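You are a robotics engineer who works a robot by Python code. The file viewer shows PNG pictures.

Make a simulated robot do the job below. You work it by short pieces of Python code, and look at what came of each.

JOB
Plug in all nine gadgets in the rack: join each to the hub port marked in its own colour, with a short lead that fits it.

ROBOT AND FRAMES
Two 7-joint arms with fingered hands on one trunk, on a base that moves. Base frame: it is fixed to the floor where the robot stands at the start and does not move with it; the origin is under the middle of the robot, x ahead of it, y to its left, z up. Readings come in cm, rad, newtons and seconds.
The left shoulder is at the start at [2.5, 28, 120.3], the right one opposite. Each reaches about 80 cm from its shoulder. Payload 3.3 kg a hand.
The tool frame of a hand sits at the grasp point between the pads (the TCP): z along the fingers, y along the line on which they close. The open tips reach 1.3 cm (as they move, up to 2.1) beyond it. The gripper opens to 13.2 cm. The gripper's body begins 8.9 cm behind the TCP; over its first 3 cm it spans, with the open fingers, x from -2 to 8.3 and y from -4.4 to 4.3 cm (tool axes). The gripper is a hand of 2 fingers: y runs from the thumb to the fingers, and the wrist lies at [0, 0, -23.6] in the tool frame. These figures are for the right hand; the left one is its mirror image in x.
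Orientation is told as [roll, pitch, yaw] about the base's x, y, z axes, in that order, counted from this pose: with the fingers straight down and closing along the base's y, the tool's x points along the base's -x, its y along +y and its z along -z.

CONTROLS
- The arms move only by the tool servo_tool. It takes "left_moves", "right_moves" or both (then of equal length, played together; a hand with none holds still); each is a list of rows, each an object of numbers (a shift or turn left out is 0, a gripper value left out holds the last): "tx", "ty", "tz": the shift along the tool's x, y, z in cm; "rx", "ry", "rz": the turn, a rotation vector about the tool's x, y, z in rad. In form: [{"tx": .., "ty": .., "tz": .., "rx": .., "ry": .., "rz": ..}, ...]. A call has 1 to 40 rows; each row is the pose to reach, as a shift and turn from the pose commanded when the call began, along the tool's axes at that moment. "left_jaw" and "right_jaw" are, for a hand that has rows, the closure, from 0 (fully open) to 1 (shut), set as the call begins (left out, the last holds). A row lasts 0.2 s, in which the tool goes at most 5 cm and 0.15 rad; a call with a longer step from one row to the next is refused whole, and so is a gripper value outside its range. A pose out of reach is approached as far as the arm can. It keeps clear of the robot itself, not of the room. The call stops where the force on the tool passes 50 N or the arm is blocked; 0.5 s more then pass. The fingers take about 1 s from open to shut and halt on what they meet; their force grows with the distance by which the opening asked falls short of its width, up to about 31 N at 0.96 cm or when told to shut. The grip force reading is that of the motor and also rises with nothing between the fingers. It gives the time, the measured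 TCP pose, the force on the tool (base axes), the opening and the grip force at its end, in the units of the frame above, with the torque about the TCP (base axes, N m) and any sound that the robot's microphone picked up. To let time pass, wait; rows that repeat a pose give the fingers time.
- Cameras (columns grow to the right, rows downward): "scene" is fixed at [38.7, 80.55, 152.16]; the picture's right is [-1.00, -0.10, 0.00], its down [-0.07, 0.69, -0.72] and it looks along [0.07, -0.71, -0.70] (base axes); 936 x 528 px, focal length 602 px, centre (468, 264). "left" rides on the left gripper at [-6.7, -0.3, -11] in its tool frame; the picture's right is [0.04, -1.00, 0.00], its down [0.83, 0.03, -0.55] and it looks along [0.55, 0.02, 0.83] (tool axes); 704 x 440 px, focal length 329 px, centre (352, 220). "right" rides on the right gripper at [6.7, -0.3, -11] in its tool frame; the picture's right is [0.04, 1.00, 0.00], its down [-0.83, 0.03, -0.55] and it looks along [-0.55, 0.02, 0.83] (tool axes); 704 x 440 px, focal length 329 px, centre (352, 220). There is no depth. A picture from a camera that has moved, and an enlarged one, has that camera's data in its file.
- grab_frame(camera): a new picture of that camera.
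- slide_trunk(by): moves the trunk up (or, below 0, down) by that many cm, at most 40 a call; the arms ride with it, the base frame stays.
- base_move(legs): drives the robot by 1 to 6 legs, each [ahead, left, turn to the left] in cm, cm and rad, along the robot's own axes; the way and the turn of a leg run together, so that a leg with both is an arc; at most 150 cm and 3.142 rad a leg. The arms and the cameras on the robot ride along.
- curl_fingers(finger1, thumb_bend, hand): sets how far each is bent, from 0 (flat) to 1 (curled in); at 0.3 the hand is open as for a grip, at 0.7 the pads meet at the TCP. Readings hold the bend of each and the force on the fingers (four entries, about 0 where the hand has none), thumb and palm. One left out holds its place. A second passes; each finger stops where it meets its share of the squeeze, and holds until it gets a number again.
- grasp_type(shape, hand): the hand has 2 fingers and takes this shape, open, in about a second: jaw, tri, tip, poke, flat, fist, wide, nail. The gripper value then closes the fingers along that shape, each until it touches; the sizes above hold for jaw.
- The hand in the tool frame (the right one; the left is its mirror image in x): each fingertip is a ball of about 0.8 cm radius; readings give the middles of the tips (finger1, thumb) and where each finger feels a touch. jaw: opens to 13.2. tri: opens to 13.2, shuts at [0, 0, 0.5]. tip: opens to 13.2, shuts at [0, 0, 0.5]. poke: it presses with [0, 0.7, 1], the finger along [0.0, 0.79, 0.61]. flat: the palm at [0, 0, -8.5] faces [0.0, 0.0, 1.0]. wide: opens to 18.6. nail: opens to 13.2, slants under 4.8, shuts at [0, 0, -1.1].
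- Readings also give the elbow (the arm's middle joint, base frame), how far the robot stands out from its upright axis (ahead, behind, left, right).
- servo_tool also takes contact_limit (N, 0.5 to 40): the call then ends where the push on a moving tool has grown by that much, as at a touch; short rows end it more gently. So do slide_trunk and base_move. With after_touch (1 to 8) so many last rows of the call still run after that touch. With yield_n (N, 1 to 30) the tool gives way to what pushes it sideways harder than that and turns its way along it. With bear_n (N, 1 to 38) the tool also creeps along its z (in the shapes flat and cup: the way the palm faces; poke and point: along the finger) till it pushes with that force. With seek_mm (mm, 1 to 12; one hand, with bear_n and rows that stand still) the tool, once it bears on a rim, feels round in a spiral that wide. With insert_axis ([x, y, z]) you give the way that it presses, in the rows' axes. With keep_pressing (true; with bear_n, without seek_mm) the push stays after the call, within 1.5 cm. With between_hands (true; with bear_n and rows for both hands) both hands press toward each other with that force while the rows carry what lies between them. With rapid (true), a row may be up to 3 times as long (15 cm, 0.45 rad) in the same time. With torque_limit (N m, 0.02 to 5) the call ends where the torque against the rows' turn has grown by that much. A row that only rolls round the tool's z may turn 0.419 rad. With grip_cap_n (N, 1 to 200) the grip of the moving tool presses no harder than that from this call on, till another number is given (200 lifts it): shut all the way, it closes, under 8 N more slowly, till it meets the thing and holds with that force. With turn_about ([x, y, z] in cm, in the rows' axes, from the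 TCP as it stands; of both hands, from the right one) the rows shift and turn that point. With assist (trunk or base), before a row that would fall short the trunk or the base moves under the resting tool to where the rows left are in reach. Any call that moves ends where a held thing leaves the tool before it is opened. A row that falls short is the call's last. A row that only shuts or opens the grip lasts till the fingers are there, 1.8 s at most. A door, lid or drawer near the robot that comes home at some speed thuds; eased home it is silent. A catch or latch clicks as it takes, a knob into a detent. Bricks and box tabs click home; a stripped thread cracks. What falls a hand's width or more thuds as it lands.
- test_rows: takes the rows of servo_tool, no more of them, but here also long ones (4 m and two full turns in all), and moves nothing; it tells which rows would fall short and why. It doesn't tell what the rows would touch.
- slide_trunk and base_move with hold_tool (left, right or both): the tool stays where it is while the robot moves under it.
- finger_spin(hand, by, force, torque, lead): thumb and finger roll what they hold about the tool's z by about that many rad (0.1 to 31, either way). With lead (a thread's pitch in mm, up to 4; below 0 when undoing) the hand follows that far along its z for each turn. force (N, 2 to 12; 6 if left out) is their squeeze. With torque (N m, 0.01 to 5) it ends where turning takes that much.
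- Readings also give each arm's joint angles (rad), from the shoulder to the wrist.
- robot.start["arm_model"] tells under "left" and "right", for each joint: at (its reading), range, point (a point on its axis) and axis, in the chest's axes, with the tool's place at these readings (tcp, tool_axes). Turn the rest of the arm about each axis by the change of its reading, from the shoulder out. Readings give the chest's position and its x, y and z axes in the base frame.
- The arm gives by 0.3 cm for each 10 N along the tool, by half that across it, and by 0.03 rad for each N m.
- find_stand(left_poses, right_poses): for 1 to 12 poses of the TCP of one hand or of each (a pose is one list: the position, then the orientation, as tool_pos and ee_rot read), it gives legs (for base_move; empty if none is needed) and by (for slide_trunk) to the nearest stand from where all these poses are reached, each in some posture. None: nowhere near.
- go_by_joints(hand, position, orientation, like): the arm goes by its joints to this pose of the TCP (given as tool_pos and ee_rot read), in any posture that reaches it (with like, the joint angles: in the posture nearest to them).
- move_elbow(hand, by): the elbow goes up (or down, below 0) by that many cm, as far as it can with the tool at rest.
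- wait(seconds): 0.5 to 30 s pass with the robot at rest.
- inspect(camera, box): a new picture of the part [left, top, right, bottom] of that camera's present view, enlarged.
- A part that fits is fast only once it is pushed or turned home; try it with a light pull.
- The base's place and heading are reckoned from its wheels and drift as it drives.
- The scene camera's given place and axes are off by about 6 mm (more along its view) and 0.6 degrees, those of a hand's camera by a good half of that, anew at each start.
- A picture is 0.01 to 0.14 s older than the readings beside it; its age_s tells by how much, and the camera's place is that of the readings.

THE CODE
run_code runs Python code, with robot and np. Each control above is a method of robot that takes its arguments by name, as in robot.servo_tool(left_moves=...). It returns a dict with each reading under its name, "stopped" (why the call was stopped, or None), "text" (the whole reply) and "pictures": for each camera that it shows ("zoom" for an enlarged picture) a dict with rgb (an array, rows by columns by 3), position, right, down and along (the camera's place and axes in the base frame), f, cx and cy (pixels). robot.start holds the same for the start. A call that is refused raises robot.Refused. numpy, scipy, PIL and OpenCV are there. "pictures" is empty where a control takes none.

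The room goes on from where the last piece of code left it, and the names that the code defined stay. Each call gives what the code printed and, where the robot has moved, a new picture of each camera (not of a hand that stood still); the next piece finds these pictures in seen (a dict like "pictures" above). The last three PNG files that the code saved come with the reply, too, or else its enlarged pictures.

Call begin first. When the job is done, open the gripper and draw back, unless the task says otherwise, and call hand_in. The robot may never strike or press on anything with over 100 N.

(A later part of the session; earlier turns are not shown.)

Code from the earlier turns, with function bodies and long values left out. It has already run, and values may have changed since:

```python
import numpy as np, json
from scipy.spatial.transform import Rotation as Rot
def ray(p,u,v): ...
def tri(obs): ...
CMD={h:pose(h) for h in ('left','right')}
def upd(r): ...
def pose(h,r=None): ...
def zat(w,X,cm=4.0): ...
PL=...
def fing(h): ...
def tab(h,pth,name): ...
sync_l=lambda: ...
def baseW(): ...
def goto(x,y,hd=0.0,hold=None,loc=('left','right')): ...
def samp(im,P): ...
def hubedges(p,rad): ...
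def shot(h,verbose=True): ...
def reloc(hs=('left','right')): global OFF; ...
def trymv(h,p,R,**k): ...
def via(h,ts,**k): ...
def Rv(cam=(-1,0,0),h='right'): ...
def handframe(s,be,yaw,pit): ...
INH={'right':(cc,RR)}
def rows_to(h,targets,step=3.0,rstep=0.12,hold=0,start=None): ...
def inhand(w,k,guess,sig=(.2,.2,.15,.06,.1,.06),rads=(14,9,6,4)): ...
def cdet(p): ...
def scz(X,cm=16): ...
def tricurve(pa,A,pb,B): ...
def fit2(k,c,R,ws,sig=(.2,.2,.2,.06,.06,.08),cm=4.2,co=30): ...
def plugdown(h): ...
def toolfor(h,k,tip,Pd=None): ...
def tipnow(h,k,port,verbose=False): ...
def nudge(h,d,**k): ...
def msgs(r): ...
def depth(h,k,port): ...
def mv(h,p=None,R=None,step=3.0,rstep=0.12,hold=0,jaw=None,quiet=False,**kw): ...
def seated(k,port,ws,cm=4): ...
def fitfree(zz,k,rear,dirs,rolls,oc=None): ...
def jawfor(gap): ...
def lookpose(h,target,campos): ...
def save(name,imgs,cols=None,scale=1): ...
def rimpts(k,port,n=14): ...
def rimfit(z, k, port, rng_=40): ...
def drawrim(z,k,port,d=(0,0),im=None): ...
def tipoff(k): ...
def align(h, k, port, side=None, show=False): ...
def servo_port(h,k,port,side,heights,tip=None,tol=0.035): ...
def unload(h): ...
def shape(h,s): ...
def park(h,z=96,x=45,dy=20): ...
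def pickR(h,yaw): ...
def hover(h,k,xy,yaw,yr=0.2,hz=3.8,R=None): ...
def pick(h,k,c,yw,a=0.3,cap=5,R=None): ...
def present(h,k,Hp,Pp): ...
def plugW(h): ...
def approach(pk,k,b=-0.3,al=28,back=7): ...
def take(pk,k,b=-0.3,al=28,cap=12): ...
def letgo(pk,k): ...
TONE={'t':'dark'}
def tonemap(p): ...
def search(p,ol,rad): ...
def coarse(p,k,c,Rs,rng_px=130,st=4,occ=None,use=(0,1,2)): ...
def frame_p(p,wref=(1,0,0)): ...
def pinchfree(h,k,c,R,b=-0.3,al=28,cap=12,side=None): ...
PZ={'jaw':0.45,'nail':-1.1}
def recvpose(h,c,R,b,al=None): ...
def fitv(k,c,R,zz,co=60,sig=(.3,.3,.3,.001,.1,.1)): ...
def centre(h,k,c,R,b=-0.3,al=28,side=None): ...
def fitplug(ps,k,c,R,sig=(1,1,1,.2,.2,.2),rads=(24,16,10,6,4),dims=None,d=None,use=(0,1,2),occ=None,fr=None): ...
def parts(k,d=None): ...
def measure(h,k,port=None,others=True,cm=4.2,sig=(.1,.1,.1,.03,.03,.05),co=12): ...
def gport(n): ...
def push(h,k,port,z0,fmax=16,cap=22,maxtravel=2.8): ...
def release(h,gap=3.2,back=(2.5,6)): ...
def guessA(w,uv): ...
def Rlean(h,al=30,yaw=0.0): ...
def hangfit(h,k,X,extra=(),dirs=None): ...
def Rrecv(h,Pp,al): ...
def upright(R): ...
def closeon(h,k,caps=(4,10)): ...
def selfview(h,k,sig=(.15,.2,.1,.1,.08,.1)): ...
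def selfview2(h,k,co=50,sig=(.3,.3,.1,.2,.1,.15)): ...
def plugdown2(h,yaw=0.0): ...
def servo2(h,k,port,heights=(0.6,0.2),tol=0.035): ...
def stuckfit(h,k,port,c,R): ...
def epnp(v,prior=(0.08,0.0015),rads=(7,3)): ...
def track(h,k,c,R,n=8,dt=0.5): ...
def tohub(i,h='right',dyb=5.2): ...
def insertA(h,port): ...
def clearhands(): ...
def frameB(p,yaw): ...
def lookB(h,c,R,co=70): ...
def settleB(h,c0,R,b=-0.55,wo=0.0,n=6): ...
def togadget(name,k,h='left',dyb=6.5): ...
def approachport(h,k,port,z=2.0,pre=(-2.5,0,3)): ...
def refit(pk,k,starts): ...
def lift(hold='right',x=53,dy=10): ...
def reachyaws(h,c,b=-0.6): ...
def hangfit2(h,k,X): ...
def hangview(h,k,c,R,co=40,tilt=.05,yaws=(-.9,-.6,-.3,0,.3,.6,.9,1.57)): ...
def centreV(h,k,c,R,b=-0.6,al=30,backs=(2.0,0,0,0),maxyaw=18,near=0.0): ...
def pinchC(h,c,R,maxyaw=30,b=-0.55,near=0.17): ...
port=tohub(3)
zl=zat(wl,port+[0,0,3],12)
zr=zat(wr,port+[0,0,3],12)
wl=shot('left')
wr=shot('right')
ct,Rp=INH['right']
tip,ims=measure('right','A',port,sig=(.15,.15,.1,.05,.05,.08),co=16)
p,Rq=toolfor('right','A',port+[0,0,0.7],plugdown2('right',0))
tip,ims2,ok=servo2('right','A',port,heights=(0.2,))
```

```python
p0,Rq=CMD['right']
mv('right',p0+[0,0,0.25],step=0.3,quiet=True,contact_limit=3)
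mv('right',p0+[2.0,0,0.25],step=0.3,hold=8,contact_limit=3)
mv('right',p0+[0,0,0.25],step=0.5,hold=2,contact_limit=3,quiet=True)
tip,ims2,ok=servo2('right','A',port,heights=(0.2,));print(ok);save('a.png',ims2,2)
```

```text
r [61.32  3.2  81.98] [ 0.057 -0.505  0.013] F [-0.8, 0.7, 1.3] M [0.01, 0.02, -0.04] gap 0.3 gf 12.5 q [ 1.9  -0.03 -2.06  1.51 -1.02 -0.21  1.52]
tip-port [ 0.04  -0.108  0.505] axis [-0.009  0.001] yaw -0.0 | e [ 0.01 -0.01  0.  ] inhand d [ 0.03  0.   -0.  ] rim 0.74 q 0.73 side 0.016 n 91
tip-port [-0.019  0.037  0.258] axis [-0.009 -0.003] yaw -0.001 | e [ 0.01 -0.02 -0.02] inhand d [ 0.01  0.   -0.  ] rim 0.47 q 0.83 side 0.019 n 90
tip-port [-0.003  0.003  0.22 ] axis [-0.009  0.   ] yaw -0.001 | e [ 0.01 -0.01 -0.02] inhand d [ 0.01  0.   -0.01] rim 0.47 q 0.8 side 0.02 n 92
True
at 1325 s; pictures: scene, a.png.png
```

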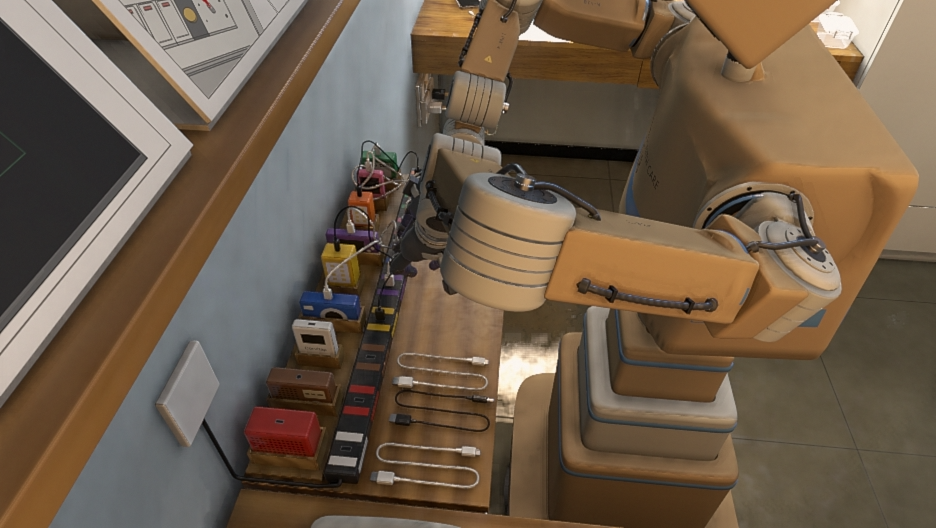

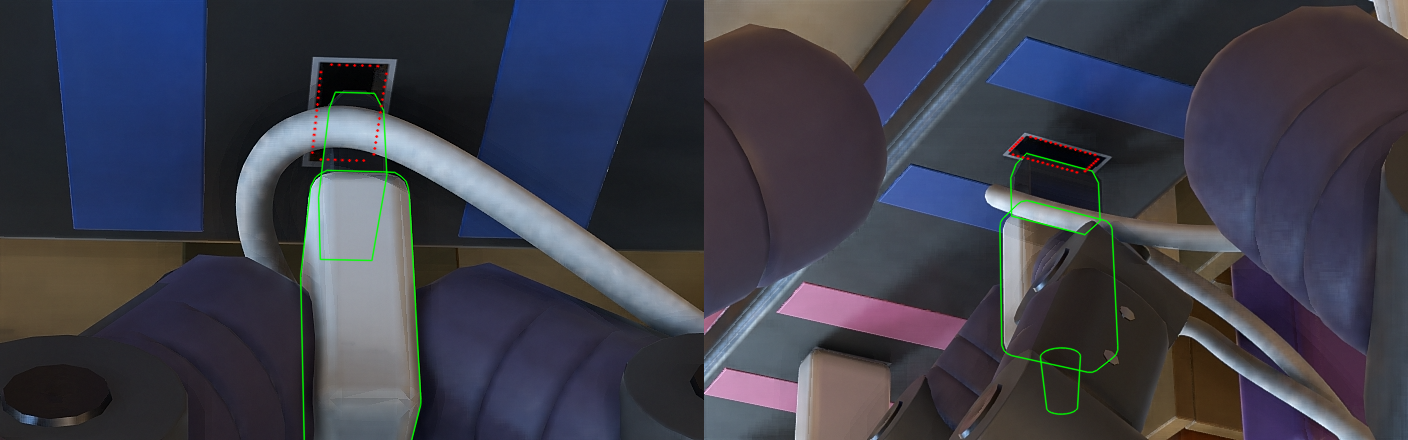

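```python
import inspect as _i
print(baseW())
print(pose('right') if callable(pose) else pose)
a=robot.grab_frame(camera='left'); b=robot.grab_frame(camera='right'); c=robot.grab_frame(camera='scene')
from PIL import Image
Image.fromarray(a['pictures']['left']['rgb']).save('l.png')
Image.fromarray(b['pictures']['right']['rgb']).save('r.png')
Image.fromarray(c['pictures']['scene']['rgb']).save('s.png')
```

```text
[10.652  8.399 -0.002]
(array([59.304,  3.15 , 81.55 ]), array([[-0.875, -0.042,  0.482],
       [-0.013,  0.998,  0.064],
       [-0.484,  0.05 , -0.874]]))
at 1325 s; pictures: l.png, r.png, s.png
```

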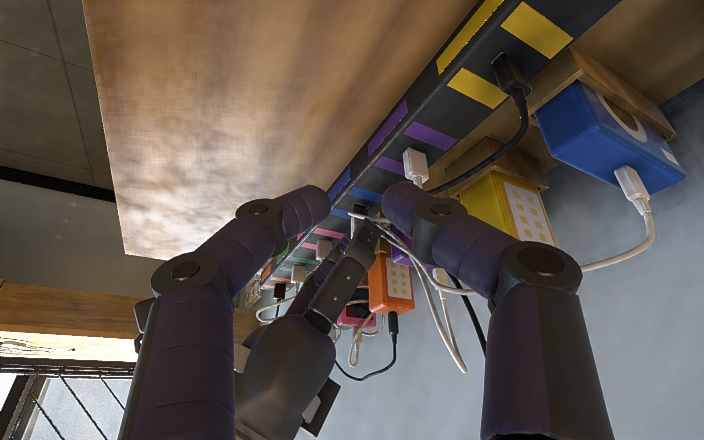

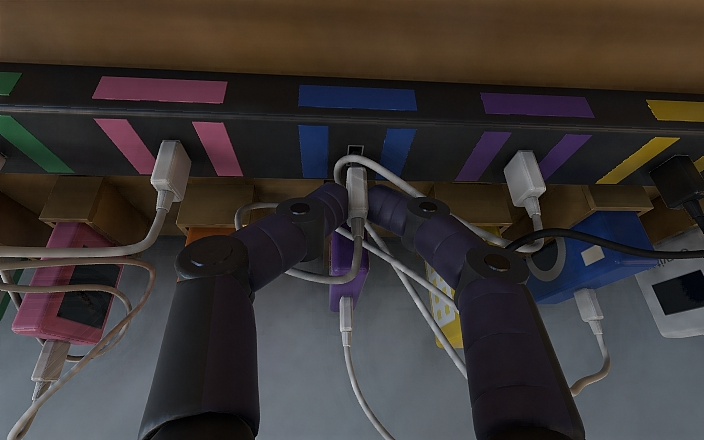

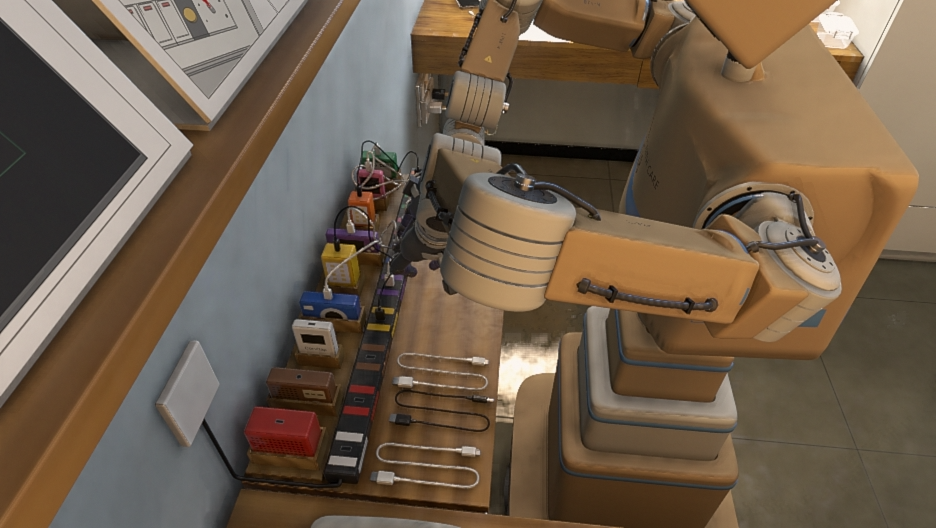

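```python
a=robot.inspect(camera='left',box=[310,170,430,260]); b=robot.inspect(camera='right',box=[290,120,430,230])
Image.fromarray(a['pictures']['zoom']['rgb']).save('l.png')
Image.fromarray(b['pictures']['zoom']['rgb']).save('r.png')
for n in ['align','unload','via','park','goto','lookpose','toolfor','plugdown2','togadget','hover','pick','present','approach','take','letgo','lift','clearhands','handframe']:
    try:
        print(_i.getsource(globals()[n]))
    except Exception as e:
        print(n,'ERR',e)
```

```text
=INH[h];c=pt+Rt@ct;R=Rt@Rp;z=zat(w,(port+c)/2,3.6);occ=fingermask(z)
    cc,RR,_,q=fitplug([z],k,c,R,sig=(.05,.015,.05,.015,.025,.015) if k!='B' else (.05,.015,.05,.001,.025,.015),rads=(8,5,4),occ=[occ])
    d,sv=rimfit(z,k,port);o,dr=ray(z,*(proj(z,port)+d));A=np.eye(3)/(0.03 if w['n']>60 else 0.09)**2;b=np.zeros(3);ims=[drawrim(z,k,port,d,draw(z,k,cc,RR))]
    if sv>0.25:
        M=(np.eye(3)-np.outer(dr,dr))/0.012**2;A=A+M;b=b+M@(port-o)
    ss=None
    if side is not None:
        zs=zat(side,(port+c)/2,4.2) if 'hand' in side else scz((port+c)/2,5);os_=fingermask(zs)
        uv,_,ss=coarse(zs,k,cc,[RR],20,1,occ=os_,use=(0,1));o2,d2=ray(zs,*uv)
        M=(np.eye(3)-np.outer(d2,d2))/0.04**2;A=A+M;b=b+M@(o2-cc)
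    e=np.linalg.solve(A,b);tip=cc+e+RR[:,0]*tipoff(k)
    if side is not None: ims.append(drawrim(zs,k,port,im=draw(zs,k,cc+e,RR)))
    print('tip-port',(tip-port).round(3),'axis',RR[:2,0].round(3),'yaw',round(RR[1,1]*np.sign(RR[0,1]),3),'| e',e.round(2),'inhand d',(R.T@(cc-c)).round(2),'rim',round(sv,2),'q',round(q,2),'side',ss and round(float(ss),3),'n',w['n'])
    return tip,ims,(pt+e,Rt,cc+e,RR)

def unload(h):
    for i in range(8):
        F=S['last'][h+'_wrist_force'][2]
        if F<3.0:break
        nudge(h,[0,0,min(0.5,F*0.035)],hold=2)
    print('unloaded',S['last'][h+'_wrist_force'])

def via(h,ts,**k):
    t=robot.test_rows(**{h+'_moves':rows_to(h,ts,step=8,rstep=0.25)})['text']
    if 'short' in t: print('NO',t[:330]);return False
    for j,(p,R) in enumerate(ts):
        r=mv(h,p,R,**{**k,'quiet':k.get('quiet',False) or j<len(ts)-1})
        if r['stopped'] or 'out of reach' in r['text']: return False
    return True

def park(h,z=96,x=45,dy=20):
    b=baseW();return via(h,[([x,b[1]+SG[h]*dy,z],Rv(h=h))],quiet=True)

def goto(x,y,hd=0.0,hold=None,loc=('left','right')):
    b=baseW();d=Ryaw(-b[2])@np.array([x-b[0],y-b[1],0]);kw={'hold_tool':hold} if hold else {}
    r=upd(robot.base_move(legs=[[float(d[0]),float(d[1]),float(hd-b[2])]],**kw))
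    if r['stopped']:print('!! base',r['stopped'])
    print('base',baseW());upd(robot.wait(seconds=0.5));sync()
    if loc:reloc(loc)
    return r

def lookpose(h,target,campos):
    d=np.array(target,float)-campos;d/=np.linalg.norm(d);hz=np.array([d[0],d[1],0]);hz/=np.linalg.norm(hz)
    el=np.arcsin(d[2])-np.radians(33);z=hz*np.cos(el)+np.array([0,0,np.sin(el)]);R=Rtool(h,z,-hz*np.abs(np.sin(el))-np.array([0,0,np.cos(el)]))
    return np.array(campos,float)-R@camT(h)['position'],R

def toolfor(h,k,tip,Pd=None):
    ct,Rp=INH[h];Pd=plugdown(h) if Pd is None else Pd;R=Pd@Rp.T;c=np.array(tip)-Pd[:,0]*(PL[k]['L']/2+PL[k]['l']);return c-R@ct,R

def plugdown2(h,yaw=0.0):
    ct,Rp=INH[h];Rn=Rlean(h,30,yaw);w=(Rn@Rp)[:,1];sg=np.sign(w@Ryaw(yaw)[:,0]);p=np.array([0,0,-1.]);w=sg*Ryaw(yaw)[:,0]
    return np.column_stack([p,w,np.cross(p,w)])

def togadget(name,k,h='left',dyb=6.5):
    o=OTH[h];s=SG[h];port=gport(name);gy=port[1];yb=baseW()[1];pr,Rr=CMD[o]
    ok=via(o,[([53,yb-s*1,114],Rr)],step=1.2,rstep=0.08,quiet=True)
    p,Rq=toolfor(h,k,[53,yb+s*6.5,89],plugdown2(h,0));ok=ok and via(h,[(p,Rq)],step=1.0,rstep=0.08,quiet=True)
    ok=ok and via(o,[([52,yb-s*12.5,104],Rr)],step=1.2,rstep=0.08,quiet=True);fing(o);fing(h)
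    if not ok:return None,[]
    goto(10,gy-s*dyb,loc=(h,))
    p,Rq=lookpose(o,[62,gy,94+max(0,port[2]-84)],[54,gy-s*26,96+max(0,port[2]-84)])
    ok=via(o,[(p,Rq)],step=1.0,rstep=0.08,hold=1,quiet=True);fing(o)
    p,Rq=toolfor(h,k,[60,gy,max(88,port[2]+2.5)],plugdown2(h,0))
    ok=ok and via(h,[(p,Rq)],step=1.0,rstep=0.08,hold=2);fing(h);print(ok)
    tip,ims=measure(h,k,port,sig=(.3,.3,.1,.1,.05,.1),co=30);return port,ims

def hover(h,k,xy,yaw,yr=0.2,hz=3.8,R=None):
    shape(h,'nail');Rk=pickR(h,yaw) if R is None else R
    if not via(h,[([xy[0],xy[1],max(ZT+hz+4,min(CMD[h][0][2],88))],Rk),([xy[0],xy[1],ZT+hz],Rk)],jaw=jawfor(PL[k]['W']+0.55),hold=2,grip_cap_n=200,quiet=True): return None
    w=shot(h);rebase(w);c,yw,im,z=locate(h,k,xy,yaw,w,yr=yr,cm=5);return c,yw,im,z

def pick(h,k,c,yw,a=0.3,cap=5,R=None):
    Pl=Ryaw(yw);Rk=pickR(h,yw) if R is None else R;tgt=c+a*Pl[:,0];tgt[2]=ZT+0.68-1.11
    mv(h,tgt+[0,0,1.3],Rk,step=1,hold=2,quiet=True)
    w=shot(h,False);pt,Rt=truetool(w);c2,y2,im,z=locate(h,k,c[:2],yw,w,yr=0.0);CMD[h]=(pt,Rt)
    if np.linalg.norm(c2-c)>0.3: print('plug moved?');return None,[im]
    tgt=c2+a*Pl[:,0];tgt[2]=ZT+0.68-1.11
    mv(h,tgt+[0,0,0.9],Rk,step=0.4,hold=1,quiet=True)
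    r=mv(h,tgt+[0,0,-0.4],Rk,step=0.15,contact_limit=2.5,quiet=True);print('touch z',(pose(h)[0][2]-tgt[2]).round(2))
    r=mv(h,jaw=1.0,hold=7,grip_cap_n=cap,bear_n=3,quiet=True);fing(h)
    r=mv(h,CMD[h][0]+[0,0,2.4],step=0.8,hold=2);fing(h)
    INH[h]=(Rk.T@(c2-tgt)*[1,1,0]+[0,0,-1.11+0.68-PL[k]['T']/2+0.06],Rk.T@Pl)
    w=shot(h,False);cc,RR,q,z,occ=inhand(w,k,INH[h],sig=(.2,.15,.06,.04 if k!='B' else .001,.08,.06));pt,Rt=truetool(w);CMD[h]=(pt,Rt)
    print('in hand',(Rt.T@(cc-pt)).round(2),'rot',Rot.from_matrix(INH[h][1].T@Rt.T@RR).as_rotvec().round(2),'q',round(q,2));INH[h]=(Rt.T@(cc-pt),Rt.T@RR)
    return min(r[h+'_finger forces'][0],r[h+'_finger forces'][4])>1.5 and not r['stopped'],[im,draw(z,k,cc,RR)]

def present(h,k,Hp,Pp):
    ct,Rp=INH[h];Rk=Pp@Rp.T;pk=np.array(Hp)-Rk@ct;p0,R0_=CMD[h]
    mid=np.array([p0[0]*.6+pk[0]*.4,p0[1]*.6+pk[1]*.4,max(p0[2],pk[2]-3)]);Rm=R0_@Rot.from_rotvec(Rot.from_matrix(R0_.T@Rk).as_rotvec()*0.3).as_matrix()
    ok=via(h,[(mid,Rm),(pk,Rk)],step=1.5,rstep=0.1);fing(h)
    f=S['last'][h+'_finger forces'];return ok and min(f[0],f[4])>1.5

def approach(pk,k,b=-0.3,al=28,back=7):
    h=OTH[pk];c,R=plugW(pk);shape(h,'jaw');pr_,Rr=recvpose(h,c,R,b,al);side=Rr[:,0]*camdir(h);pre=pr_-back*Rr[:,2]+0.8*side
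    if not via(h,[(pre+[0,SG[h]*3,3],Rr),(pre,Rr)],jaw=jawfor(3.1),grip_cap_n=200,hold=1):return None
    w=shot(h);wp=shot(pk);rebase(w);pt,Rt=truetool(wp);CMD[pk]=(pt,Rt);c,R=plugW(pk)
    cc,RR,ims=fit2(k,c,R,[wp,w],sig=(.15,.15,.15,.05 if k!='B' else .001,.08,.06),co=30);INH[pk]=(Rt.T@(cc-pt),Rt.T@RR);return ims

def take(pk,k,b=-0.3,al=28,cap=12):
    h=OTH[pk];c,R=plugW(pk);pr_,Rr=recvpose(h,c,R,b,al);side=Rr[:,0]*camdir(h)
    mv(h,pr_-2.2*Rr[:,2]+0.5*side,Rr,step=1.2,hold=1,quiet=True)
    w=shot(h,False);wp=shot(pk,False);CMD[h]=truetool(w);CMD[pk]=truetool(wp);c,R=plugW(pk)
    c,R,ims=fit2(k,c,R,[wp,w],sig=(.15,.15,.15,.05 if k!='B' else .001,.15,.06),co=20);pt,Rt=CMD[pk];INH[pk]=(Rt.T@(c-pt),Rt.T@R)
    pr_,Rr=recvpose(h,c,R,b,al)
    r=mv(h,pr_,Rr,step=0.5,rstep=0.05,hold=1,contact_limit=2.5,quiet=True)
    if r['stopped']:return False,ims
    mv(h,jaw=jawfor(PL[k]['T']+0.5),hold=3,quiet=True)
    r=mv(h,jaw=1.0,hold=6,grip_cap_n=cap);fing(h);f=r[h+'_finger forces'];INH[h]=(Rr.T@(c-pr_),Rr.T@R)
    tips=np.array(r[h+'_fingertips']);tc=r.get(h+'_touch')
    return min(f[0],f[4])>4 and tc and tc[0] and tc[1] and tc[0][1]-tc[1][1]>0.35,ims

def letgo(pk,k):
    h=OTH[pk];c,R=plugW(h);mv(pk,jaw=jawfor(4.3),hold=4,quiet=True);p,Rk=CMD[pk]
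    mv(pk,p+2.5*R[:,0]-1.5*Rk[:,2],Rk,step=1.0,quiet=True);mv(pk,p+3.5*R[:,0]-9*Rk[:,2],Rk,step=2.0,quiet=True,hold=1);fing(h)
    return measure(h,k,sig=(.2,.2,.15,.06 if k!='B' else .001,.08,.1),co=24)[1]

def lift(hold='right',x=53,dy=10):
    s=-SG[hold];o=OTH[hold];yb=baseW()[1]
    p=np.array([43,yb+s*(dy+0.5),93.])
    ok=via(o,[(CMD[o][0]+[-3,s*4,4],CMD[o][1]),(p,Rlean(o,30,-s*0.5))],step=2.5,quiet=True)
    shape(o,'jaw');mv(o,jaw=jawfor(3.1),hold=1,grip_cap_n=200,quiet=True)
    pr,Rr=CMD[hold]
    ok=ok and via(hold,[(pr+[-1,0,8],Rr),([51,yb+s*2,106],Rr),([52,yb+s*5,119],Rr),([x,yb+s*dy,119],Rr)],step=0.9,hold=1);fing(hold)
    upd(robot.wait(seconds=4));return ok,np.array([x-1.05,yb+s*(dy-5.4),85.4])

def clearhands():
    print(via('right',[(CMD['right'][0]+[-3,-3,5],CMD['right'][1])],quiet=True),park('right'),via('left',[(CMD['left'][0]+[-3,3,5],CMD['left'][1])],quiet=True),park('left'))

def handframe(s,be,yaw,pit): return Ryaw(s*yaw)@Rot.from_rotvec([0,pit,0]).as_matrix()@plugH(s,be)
at 1325 s; pictures: l.png, r.png
```

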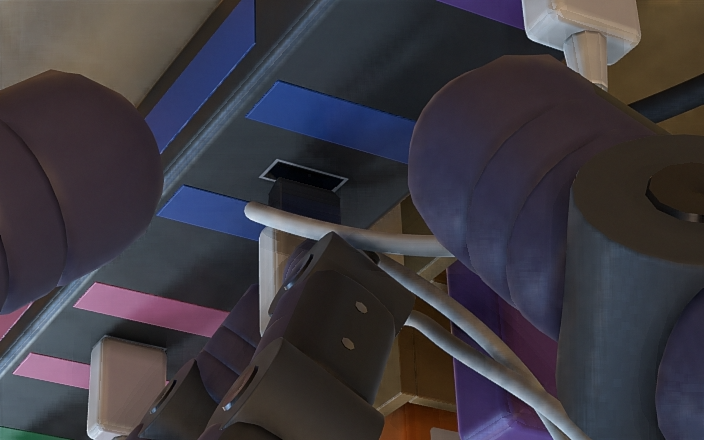

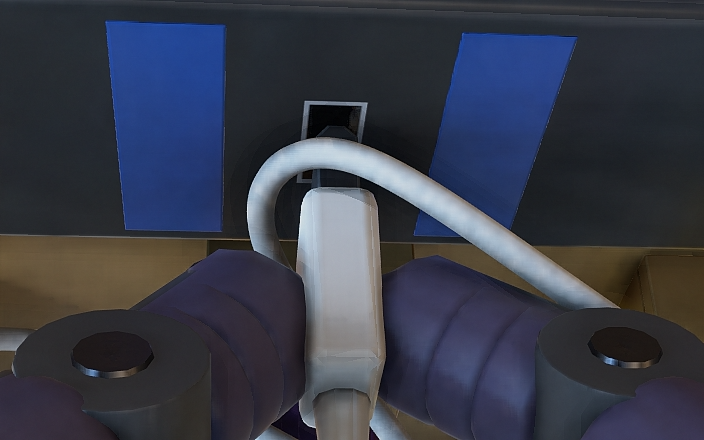

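```python
r=nudge('right',[0,0,3.5],step=0.4,hold=3,contact_limit=3);fing('right')
upd(robot.wait(seconds=2))
a=robot.inspect(camera='left',box=[290,150,450,280]); b=robot.inspect(camera='right',box=[260,80,460,230])
Image.fromarray(a['pictures']['zoom']['rgb']).save('l.png')
Image.fromarray(b['pictures']['zoom']['rgb']).save('r.png')
```

```text
tips [[0.0, 0.83, 0.48], [-0.05, -1.1, 0.39]] ff [11.4, 0.0, 0.0, 0.0, 11.4, 0.1] touch [[-0.01, 0.36, 0.48], [0.06, -0.5, 0.36]] bend [0.7, 0.68]
at 1330 s; pictures: scene, right, l.png, r.png
```

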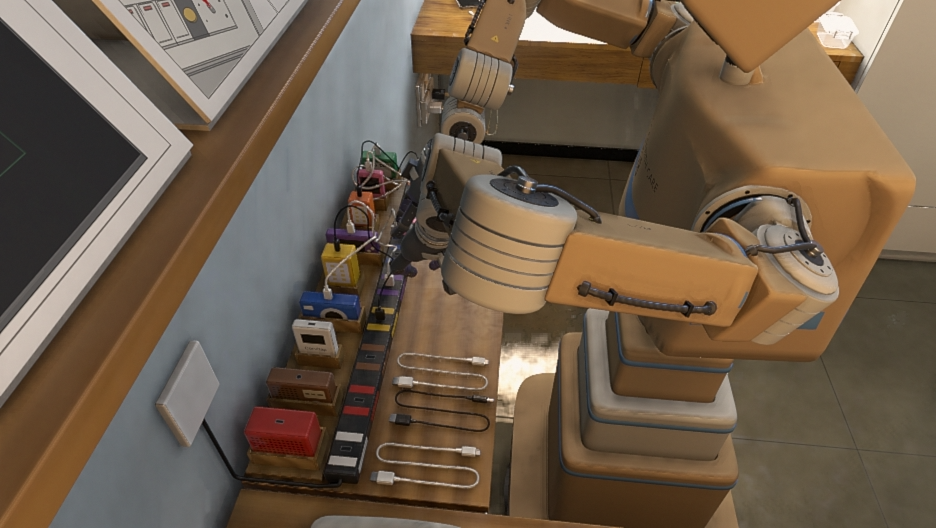

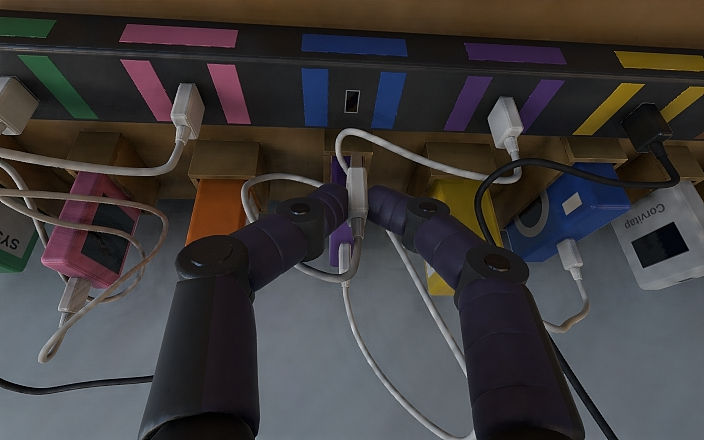

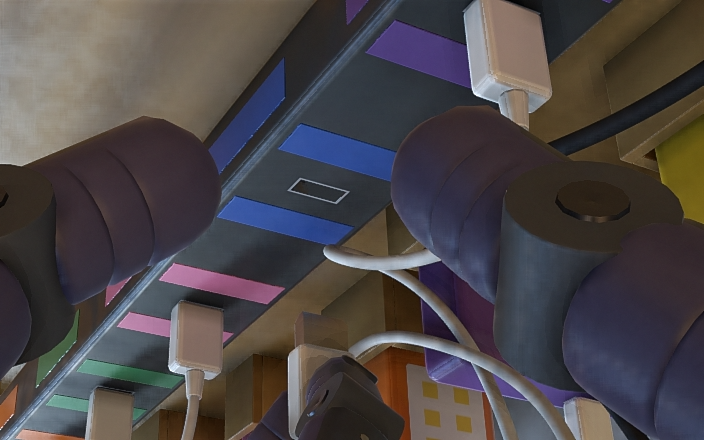

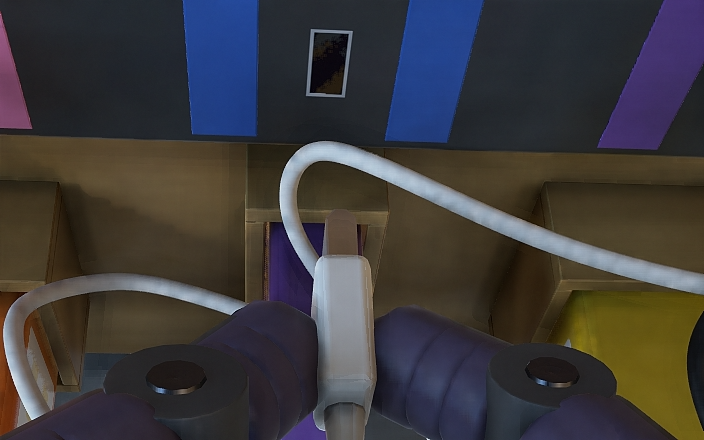

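```python
wl=shot('left');wr=shot('right')
ul=(290+330*160/704,150+252*160/704);ur=(260+325*200/704*1.0,80+150*200/704)
print(a['pictures']['zoom']['f'],a['pictures']['zoom']['cx'],b['pictures']['zoom']['f'],b['pictures']['zoom']['cx'],b['pictures']['zoom']['cy'],a['pictures']['zoom']['cy'])
def unz(z,u,v):
    s=z['f']/329;return (352+(u-z['cx'])/s,220+(v-z['cy'])/s)
ul=unz(a['pictures']['zoom'],330,252);ur=unz(b['pictures']['zoom'],325,150)
o1,d1=ray(wl,*ul);o2,d2=ray(wr,*ur)
A_=sum(np.eye(3)-np.outer(d,d) for d in(d1,d2));b_=sum((np.eye(3)-np.outer(d,d))@o for o,d in((o1,d1),(o2,d2)))
print('apex',np.linalg.solve(A_,b_),'port',port)
c,R=plugW('right');print('tip',c+R[:,0]*tipoff('A'), PL['A'])
```

```text
pnp[l] n 74 dx [ 0.01 -0.05 -0.08] mrad [-0.4 -0.2  0.1] rms 0.16
pnp[r] n 126 dx [-0.04 -0.1  -0.15] mrad [0.7 0.7 0.8] rms 0.17
1112.0 291.1 963.8 328.5 410.7 236.9
apex [59.831  3.031 80.383] port [59.477  3.102 78.731]
tip [59.48   3.155 82.368] {'L': 2.2, 'W': 1.55, 'T': 0.78, 'l': 0.86, 'w': 1.21, 't': 0.44}
at 1330 s; pictures: none, as the robot has not moved
```

```python
c,R=plugW('right');tp=c+R[:,0]*tipoff('A')
r=nudge('right',[-2.3,port[1]-tp[1],0],step=0.6,contact_limit=3)
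r=nudge('right',[0,0,port[2]+0.35-tp[2]],step=0.5,hold=2,contact_limit=3);print(r['stopped'])
r=nudge('right',[2.3,0,0],step=0.3,hold=3,contact_limit=3);print(r['stopped']);fing('right')
tip,ims,st=align('right','A',port,shot('left',False))
a=robot.inspect(camera='left',box=[310,170,430,260]); b=robot.inspect(camera='right',box=[290,120,430,230])
Image.fromarray(a['pictures']['zoom']['rgb']).save('l.png')
Image.fromarray(b['pictures']['zoom']['rgb']).save('r.png')
```

```text
None
None
  tips [[0.0, 0.83, 0.48], [-0.05, -1.1, 0.39]] ff [11.4, 0.0, 0.1, 0.0, 11.4, 0.1] touch [[0.02, 0.34, 0.5], [0.01, -0.5, 0.39]] bend [0.7, 0.68]
tip-port [-0.013 -0.055  0.303] axis [-0.008 -0.008] yaw -0.004 | e [ 0.01 -0.01 -0.01] inhand d [0.05 0.   0.01] rim 0.64 q 0.9 side 0.017 n 98
at 1336 s; pictures: scene, right, l.png, r.png
```

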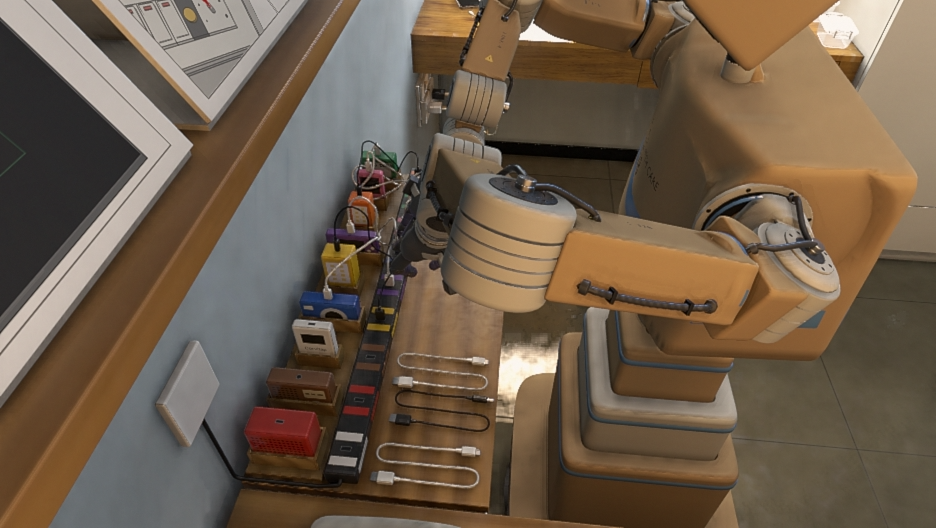

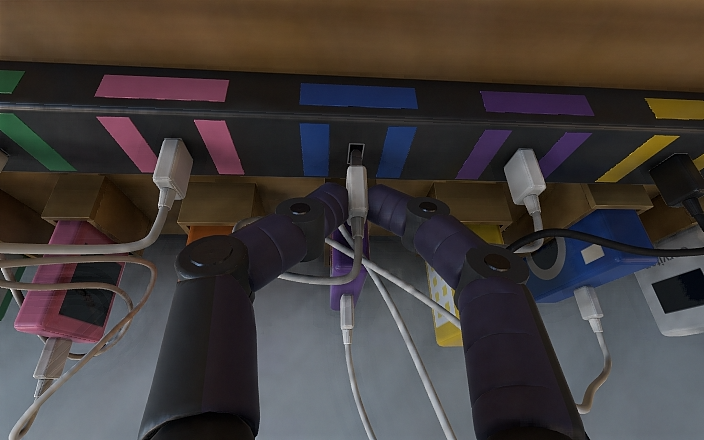

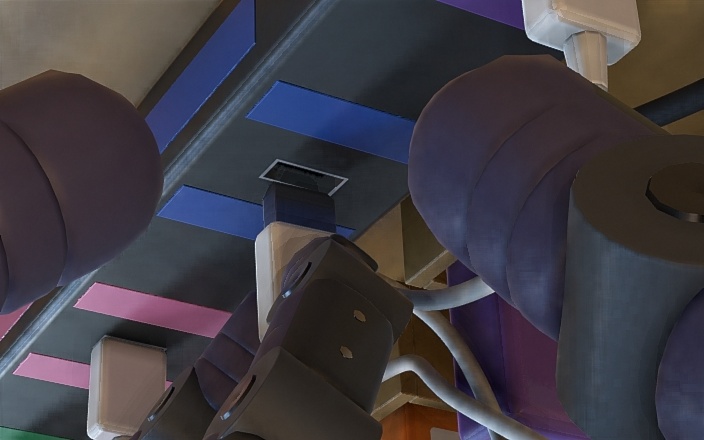

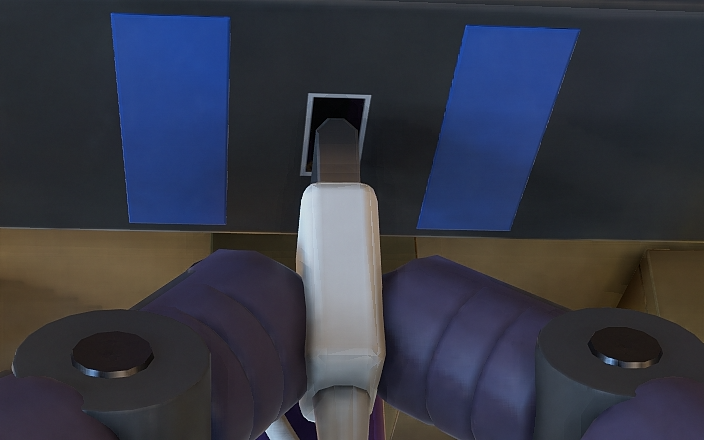

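```python
tip,ims,ok=servo2('right','A',port,heights=(0.2,))
if ok and np.abs((tip-port)[:2]).max()<0.07:
    sn=push('right','A',port,tip[2]-port[2],maxtravel=2.2)
    if sn:
        print(release('right'))
        ims=seated('A',port,[shot('right',False),shot('left',False)])
save(*ims) if False else None
```

```text
tip-port [-0.016 -0.054  0.305] axis [-0.008 -0.008] yaw -0.003 | e [ 0.01 -0.02 -0.  ] inhand d [0.05 0.   0.01] rim 0.65 q 0.9 side 0.016 n 98
tip-port [0.023 0.045 0.184] axis [-0.013 -0.004] yaw -0.004 | e [ 0.02 -0.   -0.04] inhand d [0.05 0.01 0.  ] rim 0.58 q 0.9 side 0.018 n 92
tip-port [-0.052  0.008  0.22 ] axis [-0.012 -0.006] yaw -0.004 | e [ 0.03 -0.01 -0.06] inhand d [0.05 0.   0.  ] rim 0.6 q 0.88 side 0.017 n 91
tip-port [ 0.057 -0.049  0.232] axis [-0.012 -0.008] yaw -0.004 | e [ 0.01 -0.01 -0.01] inhand d [0.05 0.   0.  ] rim 0.64 q 0.89 side 0.017 n 89
tip-port [-0.035  0.001  0.155] axis [-0.011 -0.008] yaw -0.004 | e [ 0.01  0.   -0.05] inhand d [0.05 0.   0.01] rim 0.6 q 0.92 side 0.018 n 93
  >> ['heard: snap']
push ['-0.05:-0.5', '-0.24:1.8', '-0.40:4.6', '-0.55:6.5', '-0.55:9.5', '-0.81:12.7', '-1.10:10.7', '-1.17:15.8'] F [-0.9, -1.2, 15.8] snap True
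unloaded [2.2, 0.0, 1.5]
r [52.2   2.27 87.79] [ 0.056 -0.504  0.014] F [-1.1, -0.2, 0.2] M [-0.01, -0.02, -0.01] gap 3.35 gf 0.1 q [ 2.1   0.02 -1.9   1.99 -1.22 -0.18  1.93]
True
seated gap -0.012 xy [0.02 0.02] axis [ 0.   -0.02 -1.  ] q 1.0
at 1352 s; pictures: scene, right, 2238_zoom.png, 2254_zoom.png, 2255_zoom.png
```

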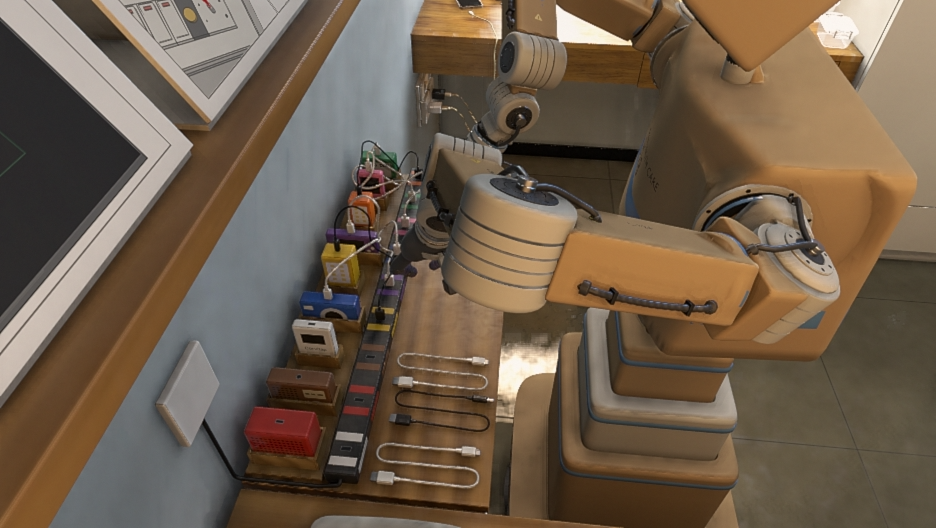

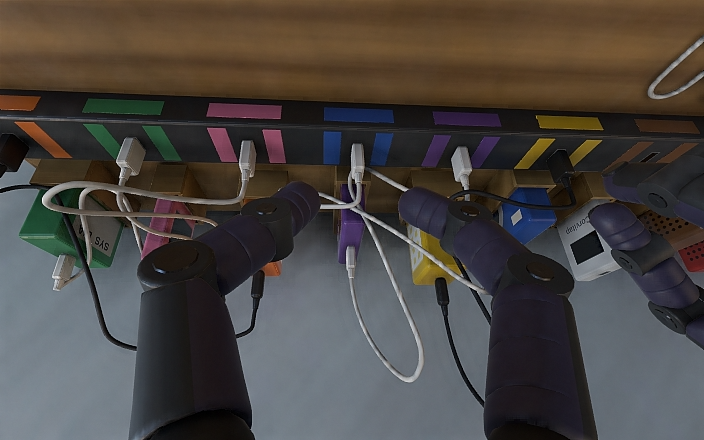

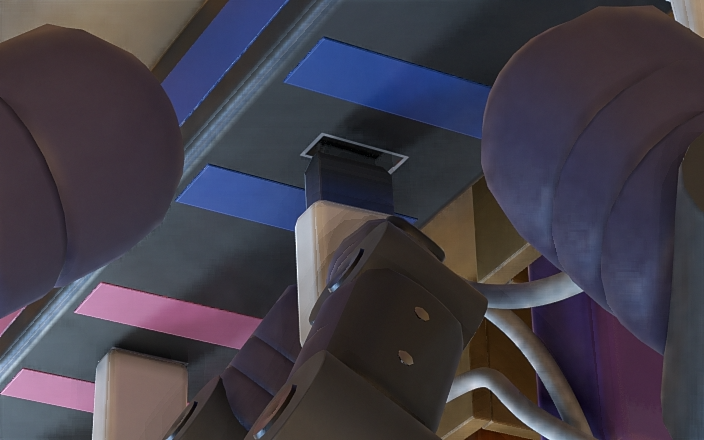

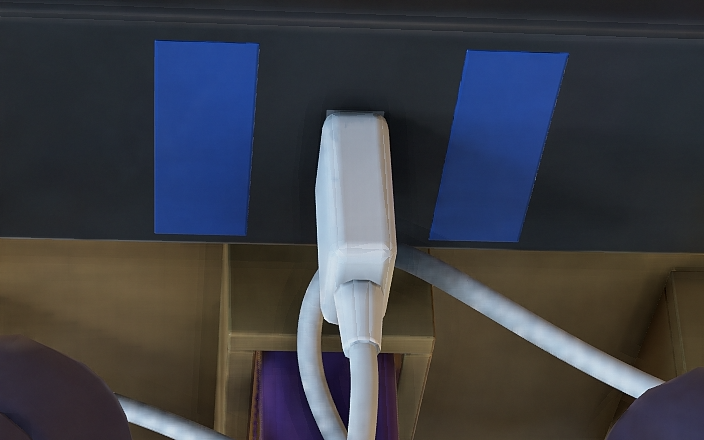

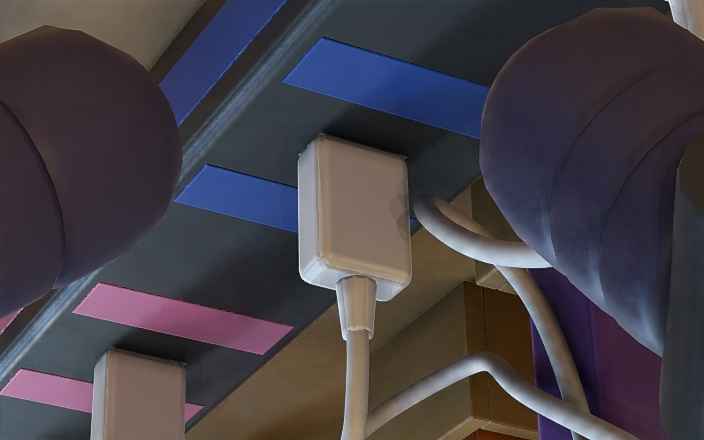

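```python
clearhands()
print(PL,PZ)
```

```text
True True True True
{'A': {'L': 2.2, 'W': 1.55, 'T': 0.78, 'l': 0.86, 'w': 1.21, 't': 0.44}, 'C': {'L': 2.0, 'W': 1.24, 'T': 0.65, 'l': 0.66, 'w': 0.84, 't': 0.26}, 'B': {'L': 2.2, 'W': 1.0, 'T': 1.0, 'l': 1.0, 'w': 0.55, 't': 0.55}} {'jaw': 0.45, 'nail': -1.1}
at 1358 s; pictures: scene, right, left
```

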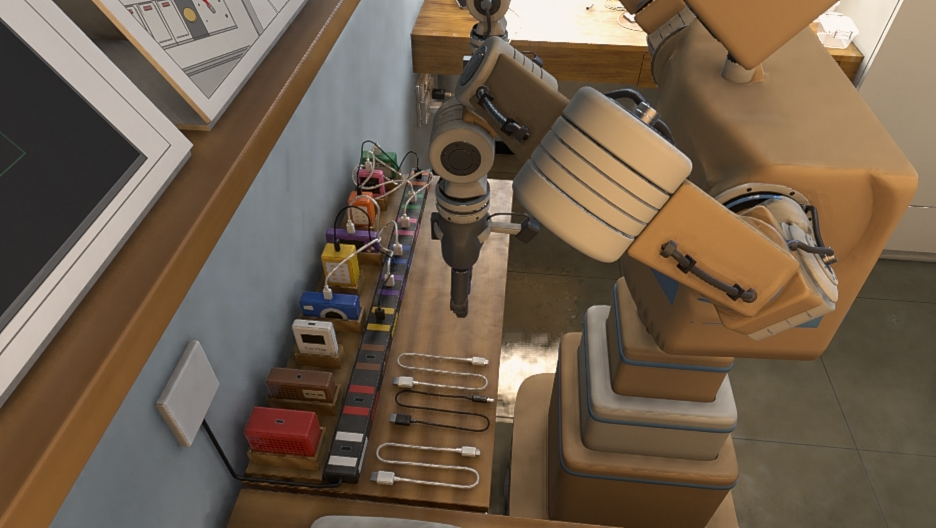

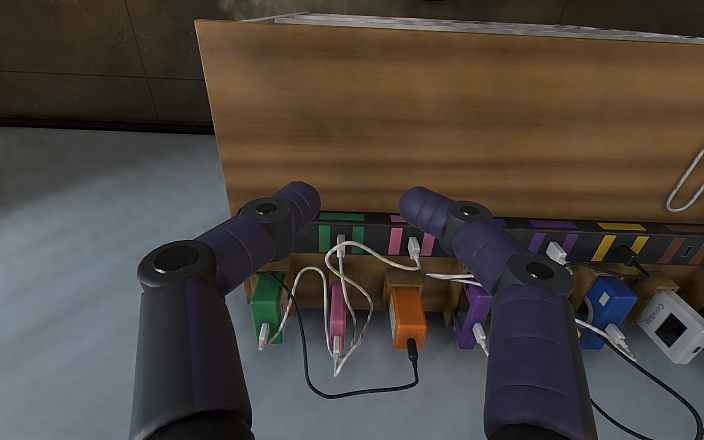

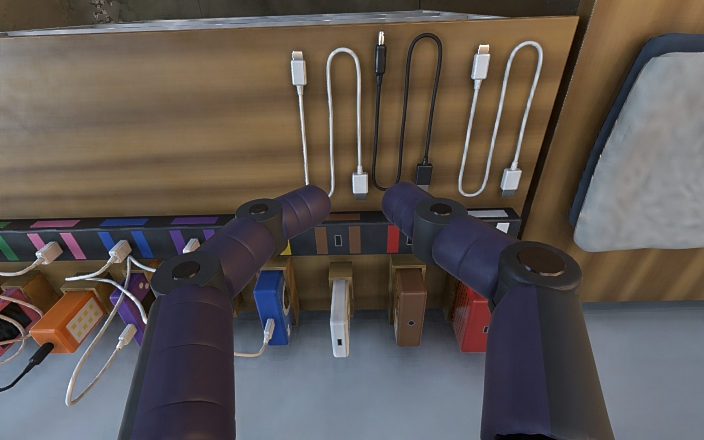

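```python
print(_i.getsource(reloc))
park('left',dy=12)
goto(10,29.0)
TONE['t']='dark'
c,yw,im,z=hover('left','A',(52.8,34.9),0.0)
print(c,yw);save('o.png',[im])
```

```text
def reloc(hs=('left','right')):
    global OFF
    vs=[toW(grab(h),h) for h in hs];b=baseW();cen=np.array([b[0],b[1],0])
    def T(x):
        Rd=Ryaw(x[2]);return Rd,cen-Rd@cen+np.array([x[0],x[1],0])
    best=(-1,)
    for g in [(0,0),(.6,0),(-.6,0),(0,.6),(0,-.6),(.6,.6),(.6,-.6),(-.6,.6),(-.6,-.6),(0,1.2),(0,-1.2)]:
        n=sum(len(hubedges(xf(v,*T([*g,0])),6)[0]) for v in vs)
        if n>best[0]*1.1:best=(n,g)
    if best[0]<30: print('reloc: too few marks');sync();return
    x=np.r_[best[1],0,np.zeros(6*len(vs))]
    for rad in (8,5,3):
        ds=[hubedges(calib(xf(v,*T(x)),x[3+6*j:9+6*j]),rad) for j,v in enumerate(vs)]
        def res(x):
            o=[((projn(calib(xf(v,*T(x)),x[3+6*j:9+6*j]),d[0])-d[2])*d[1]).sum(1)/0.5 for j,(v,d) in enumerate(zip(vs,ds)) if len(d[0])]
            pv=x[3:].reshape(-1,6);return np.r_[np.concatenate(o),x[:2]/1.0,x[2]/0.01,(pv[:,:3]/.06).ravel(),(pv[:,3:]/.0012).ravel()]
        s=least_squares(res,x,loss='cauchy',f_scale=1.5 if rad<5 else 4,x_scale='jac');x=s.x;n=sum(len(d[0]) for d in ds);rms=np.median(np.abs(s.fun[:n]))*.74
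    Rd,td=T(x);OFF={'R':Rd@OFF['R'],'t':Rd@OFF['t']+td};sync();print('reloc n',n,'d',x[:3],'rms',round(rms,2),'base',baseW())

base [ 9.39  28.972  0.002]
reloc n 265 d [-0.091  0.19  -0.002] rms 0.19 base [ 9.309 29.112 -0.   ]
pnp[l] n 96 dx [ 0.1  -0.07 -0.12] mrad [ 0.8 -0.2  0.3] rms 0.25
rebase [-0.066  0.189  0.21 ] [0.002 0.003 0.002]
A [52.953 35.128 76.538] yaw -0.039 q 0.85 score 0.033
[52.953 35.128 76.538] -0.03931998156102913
at 1367 s; pictures: scene, right, left, o.png.png
```

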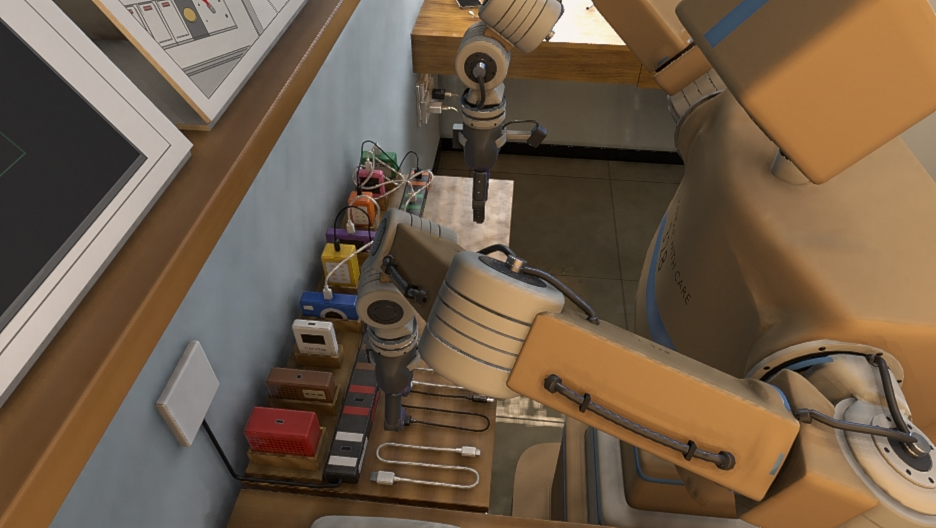

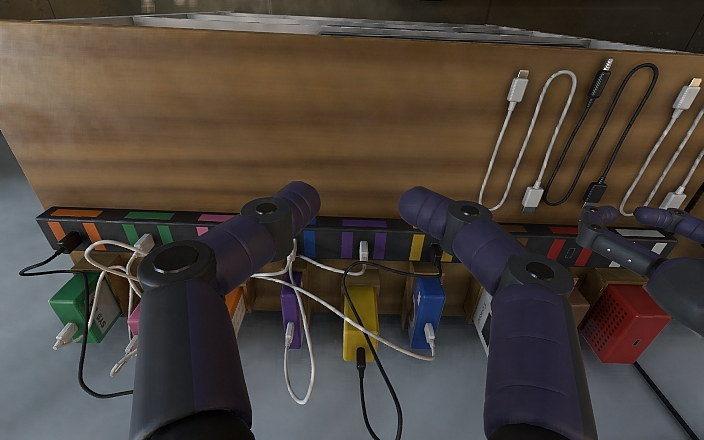

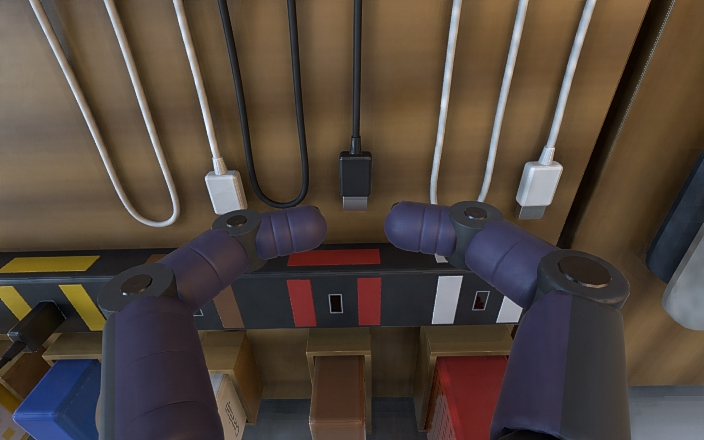

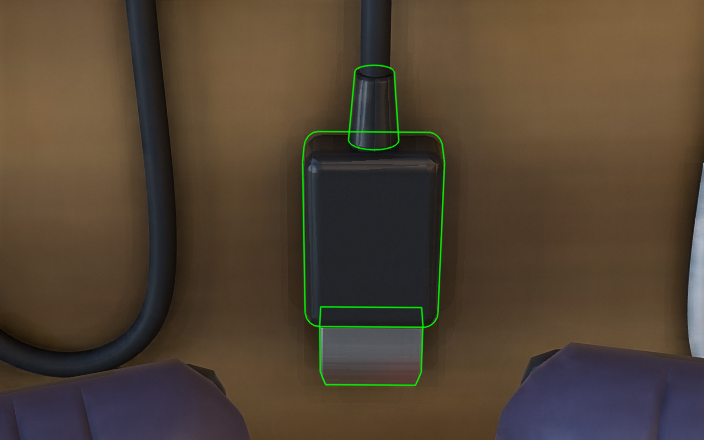

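```python
ok,ims=pick('left','A',c,yw);print(ok)
if ok:
    ok=present('left','A',[51.3,baseW()[1]+0.8,86.8],handframe(1,45,-0.35,0.15));print(ok)
    if ok: ims=ims+(approach('left','A') or [])
save('o',ims,2)
```

```text
A [52.995 35.136 76.536] yaw -0.042 q 0.68 score 0.025
  >> ["stopped in row 8 (left hand): the force on the tool changed by as much as was asked; the commanded pose now lies on the row's line, as far along as th"]
touch z 0.09
  tips [[-0.04, 1.28, -1.2], [0.02, -1.49, -1.24]] ff [4.1, 0.1, 0.0, 0.1, 5.2, 0.0] touch [[0.03, 0.73, -1.22], [0.02, -0.93, -1.04]] bend [0.72, 0.56]
l [53.26 34.94 77.96] [-0.001 -0.001  3.103] F [0.8, 0.5, -0.3] M [0.05, 0.01, 0.04] gap 1.32 gf 4.9 q [ 1.86 -0.15 -2.15  1.21 -1.06  0.43  1.36]
  tips [[-0.04, 1.28, -1.2], [0.02, -1.49, -1.24]] ff [3.8, 0.1, 0.0, 0.0, 3.9, 0.1] touch [[-0.01, 0.69, -1.11], [0.04, -0.77, -1.09]] bend [0.72, 0.56]
in hand [-0.26 -0.07 -0.72] rot [-0.02 -0.   -0.  ] q 0.92
True
l [51.15 29.45 86.08] [-0.218 -0.778 -1.778] F [-0.5, -0.9, -0.2] M [-0.01, 0.03, -0.02] gap 1.32 gf 4.8 q [ 1.61  0.12 -1.6   0.91 -1.26  0.76  2.17]
  tips [[-0.04, 1.28, -1.2], [0.02, -1.49, -1.24]] ff [3.8, 0.0, 0.0, 0.0, 3.7, 0.1] touch [[0.0, 0.69, -1.08], [-0.05, -0.75, -1.13]] bend [0.72, 0.56]
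True
r [46.49 26.69 91.86] [ 0.787 -0.202 -0.691] F [0.1, 0.5, -0.1] M [0.02, 0.02, 0.01] gap 2.97 gf 0.0 q [ 2.13  0.18 -1.87  2.41 -1.03 -0.62  2.8 ]
pnp[r] n 101 dx [ 0.08 -0.05 -0.01] mrad [0.7 1.  1.6] rms 0.12
pnp[l] n 50 dx [-0.03 -0.01 -0.07] mrad [ 0.1 -0.2  1.2] rms 0.17
rebase [-0.053  0.186 -0.09 ] [-0.007 -0.     0.002]
fit2 d [ 0.025  0.008 -0.054] rot [-0.022 -0.044 -0.004] q 0.81
at 1386 s; pictures: scene, right, left, o.png
```

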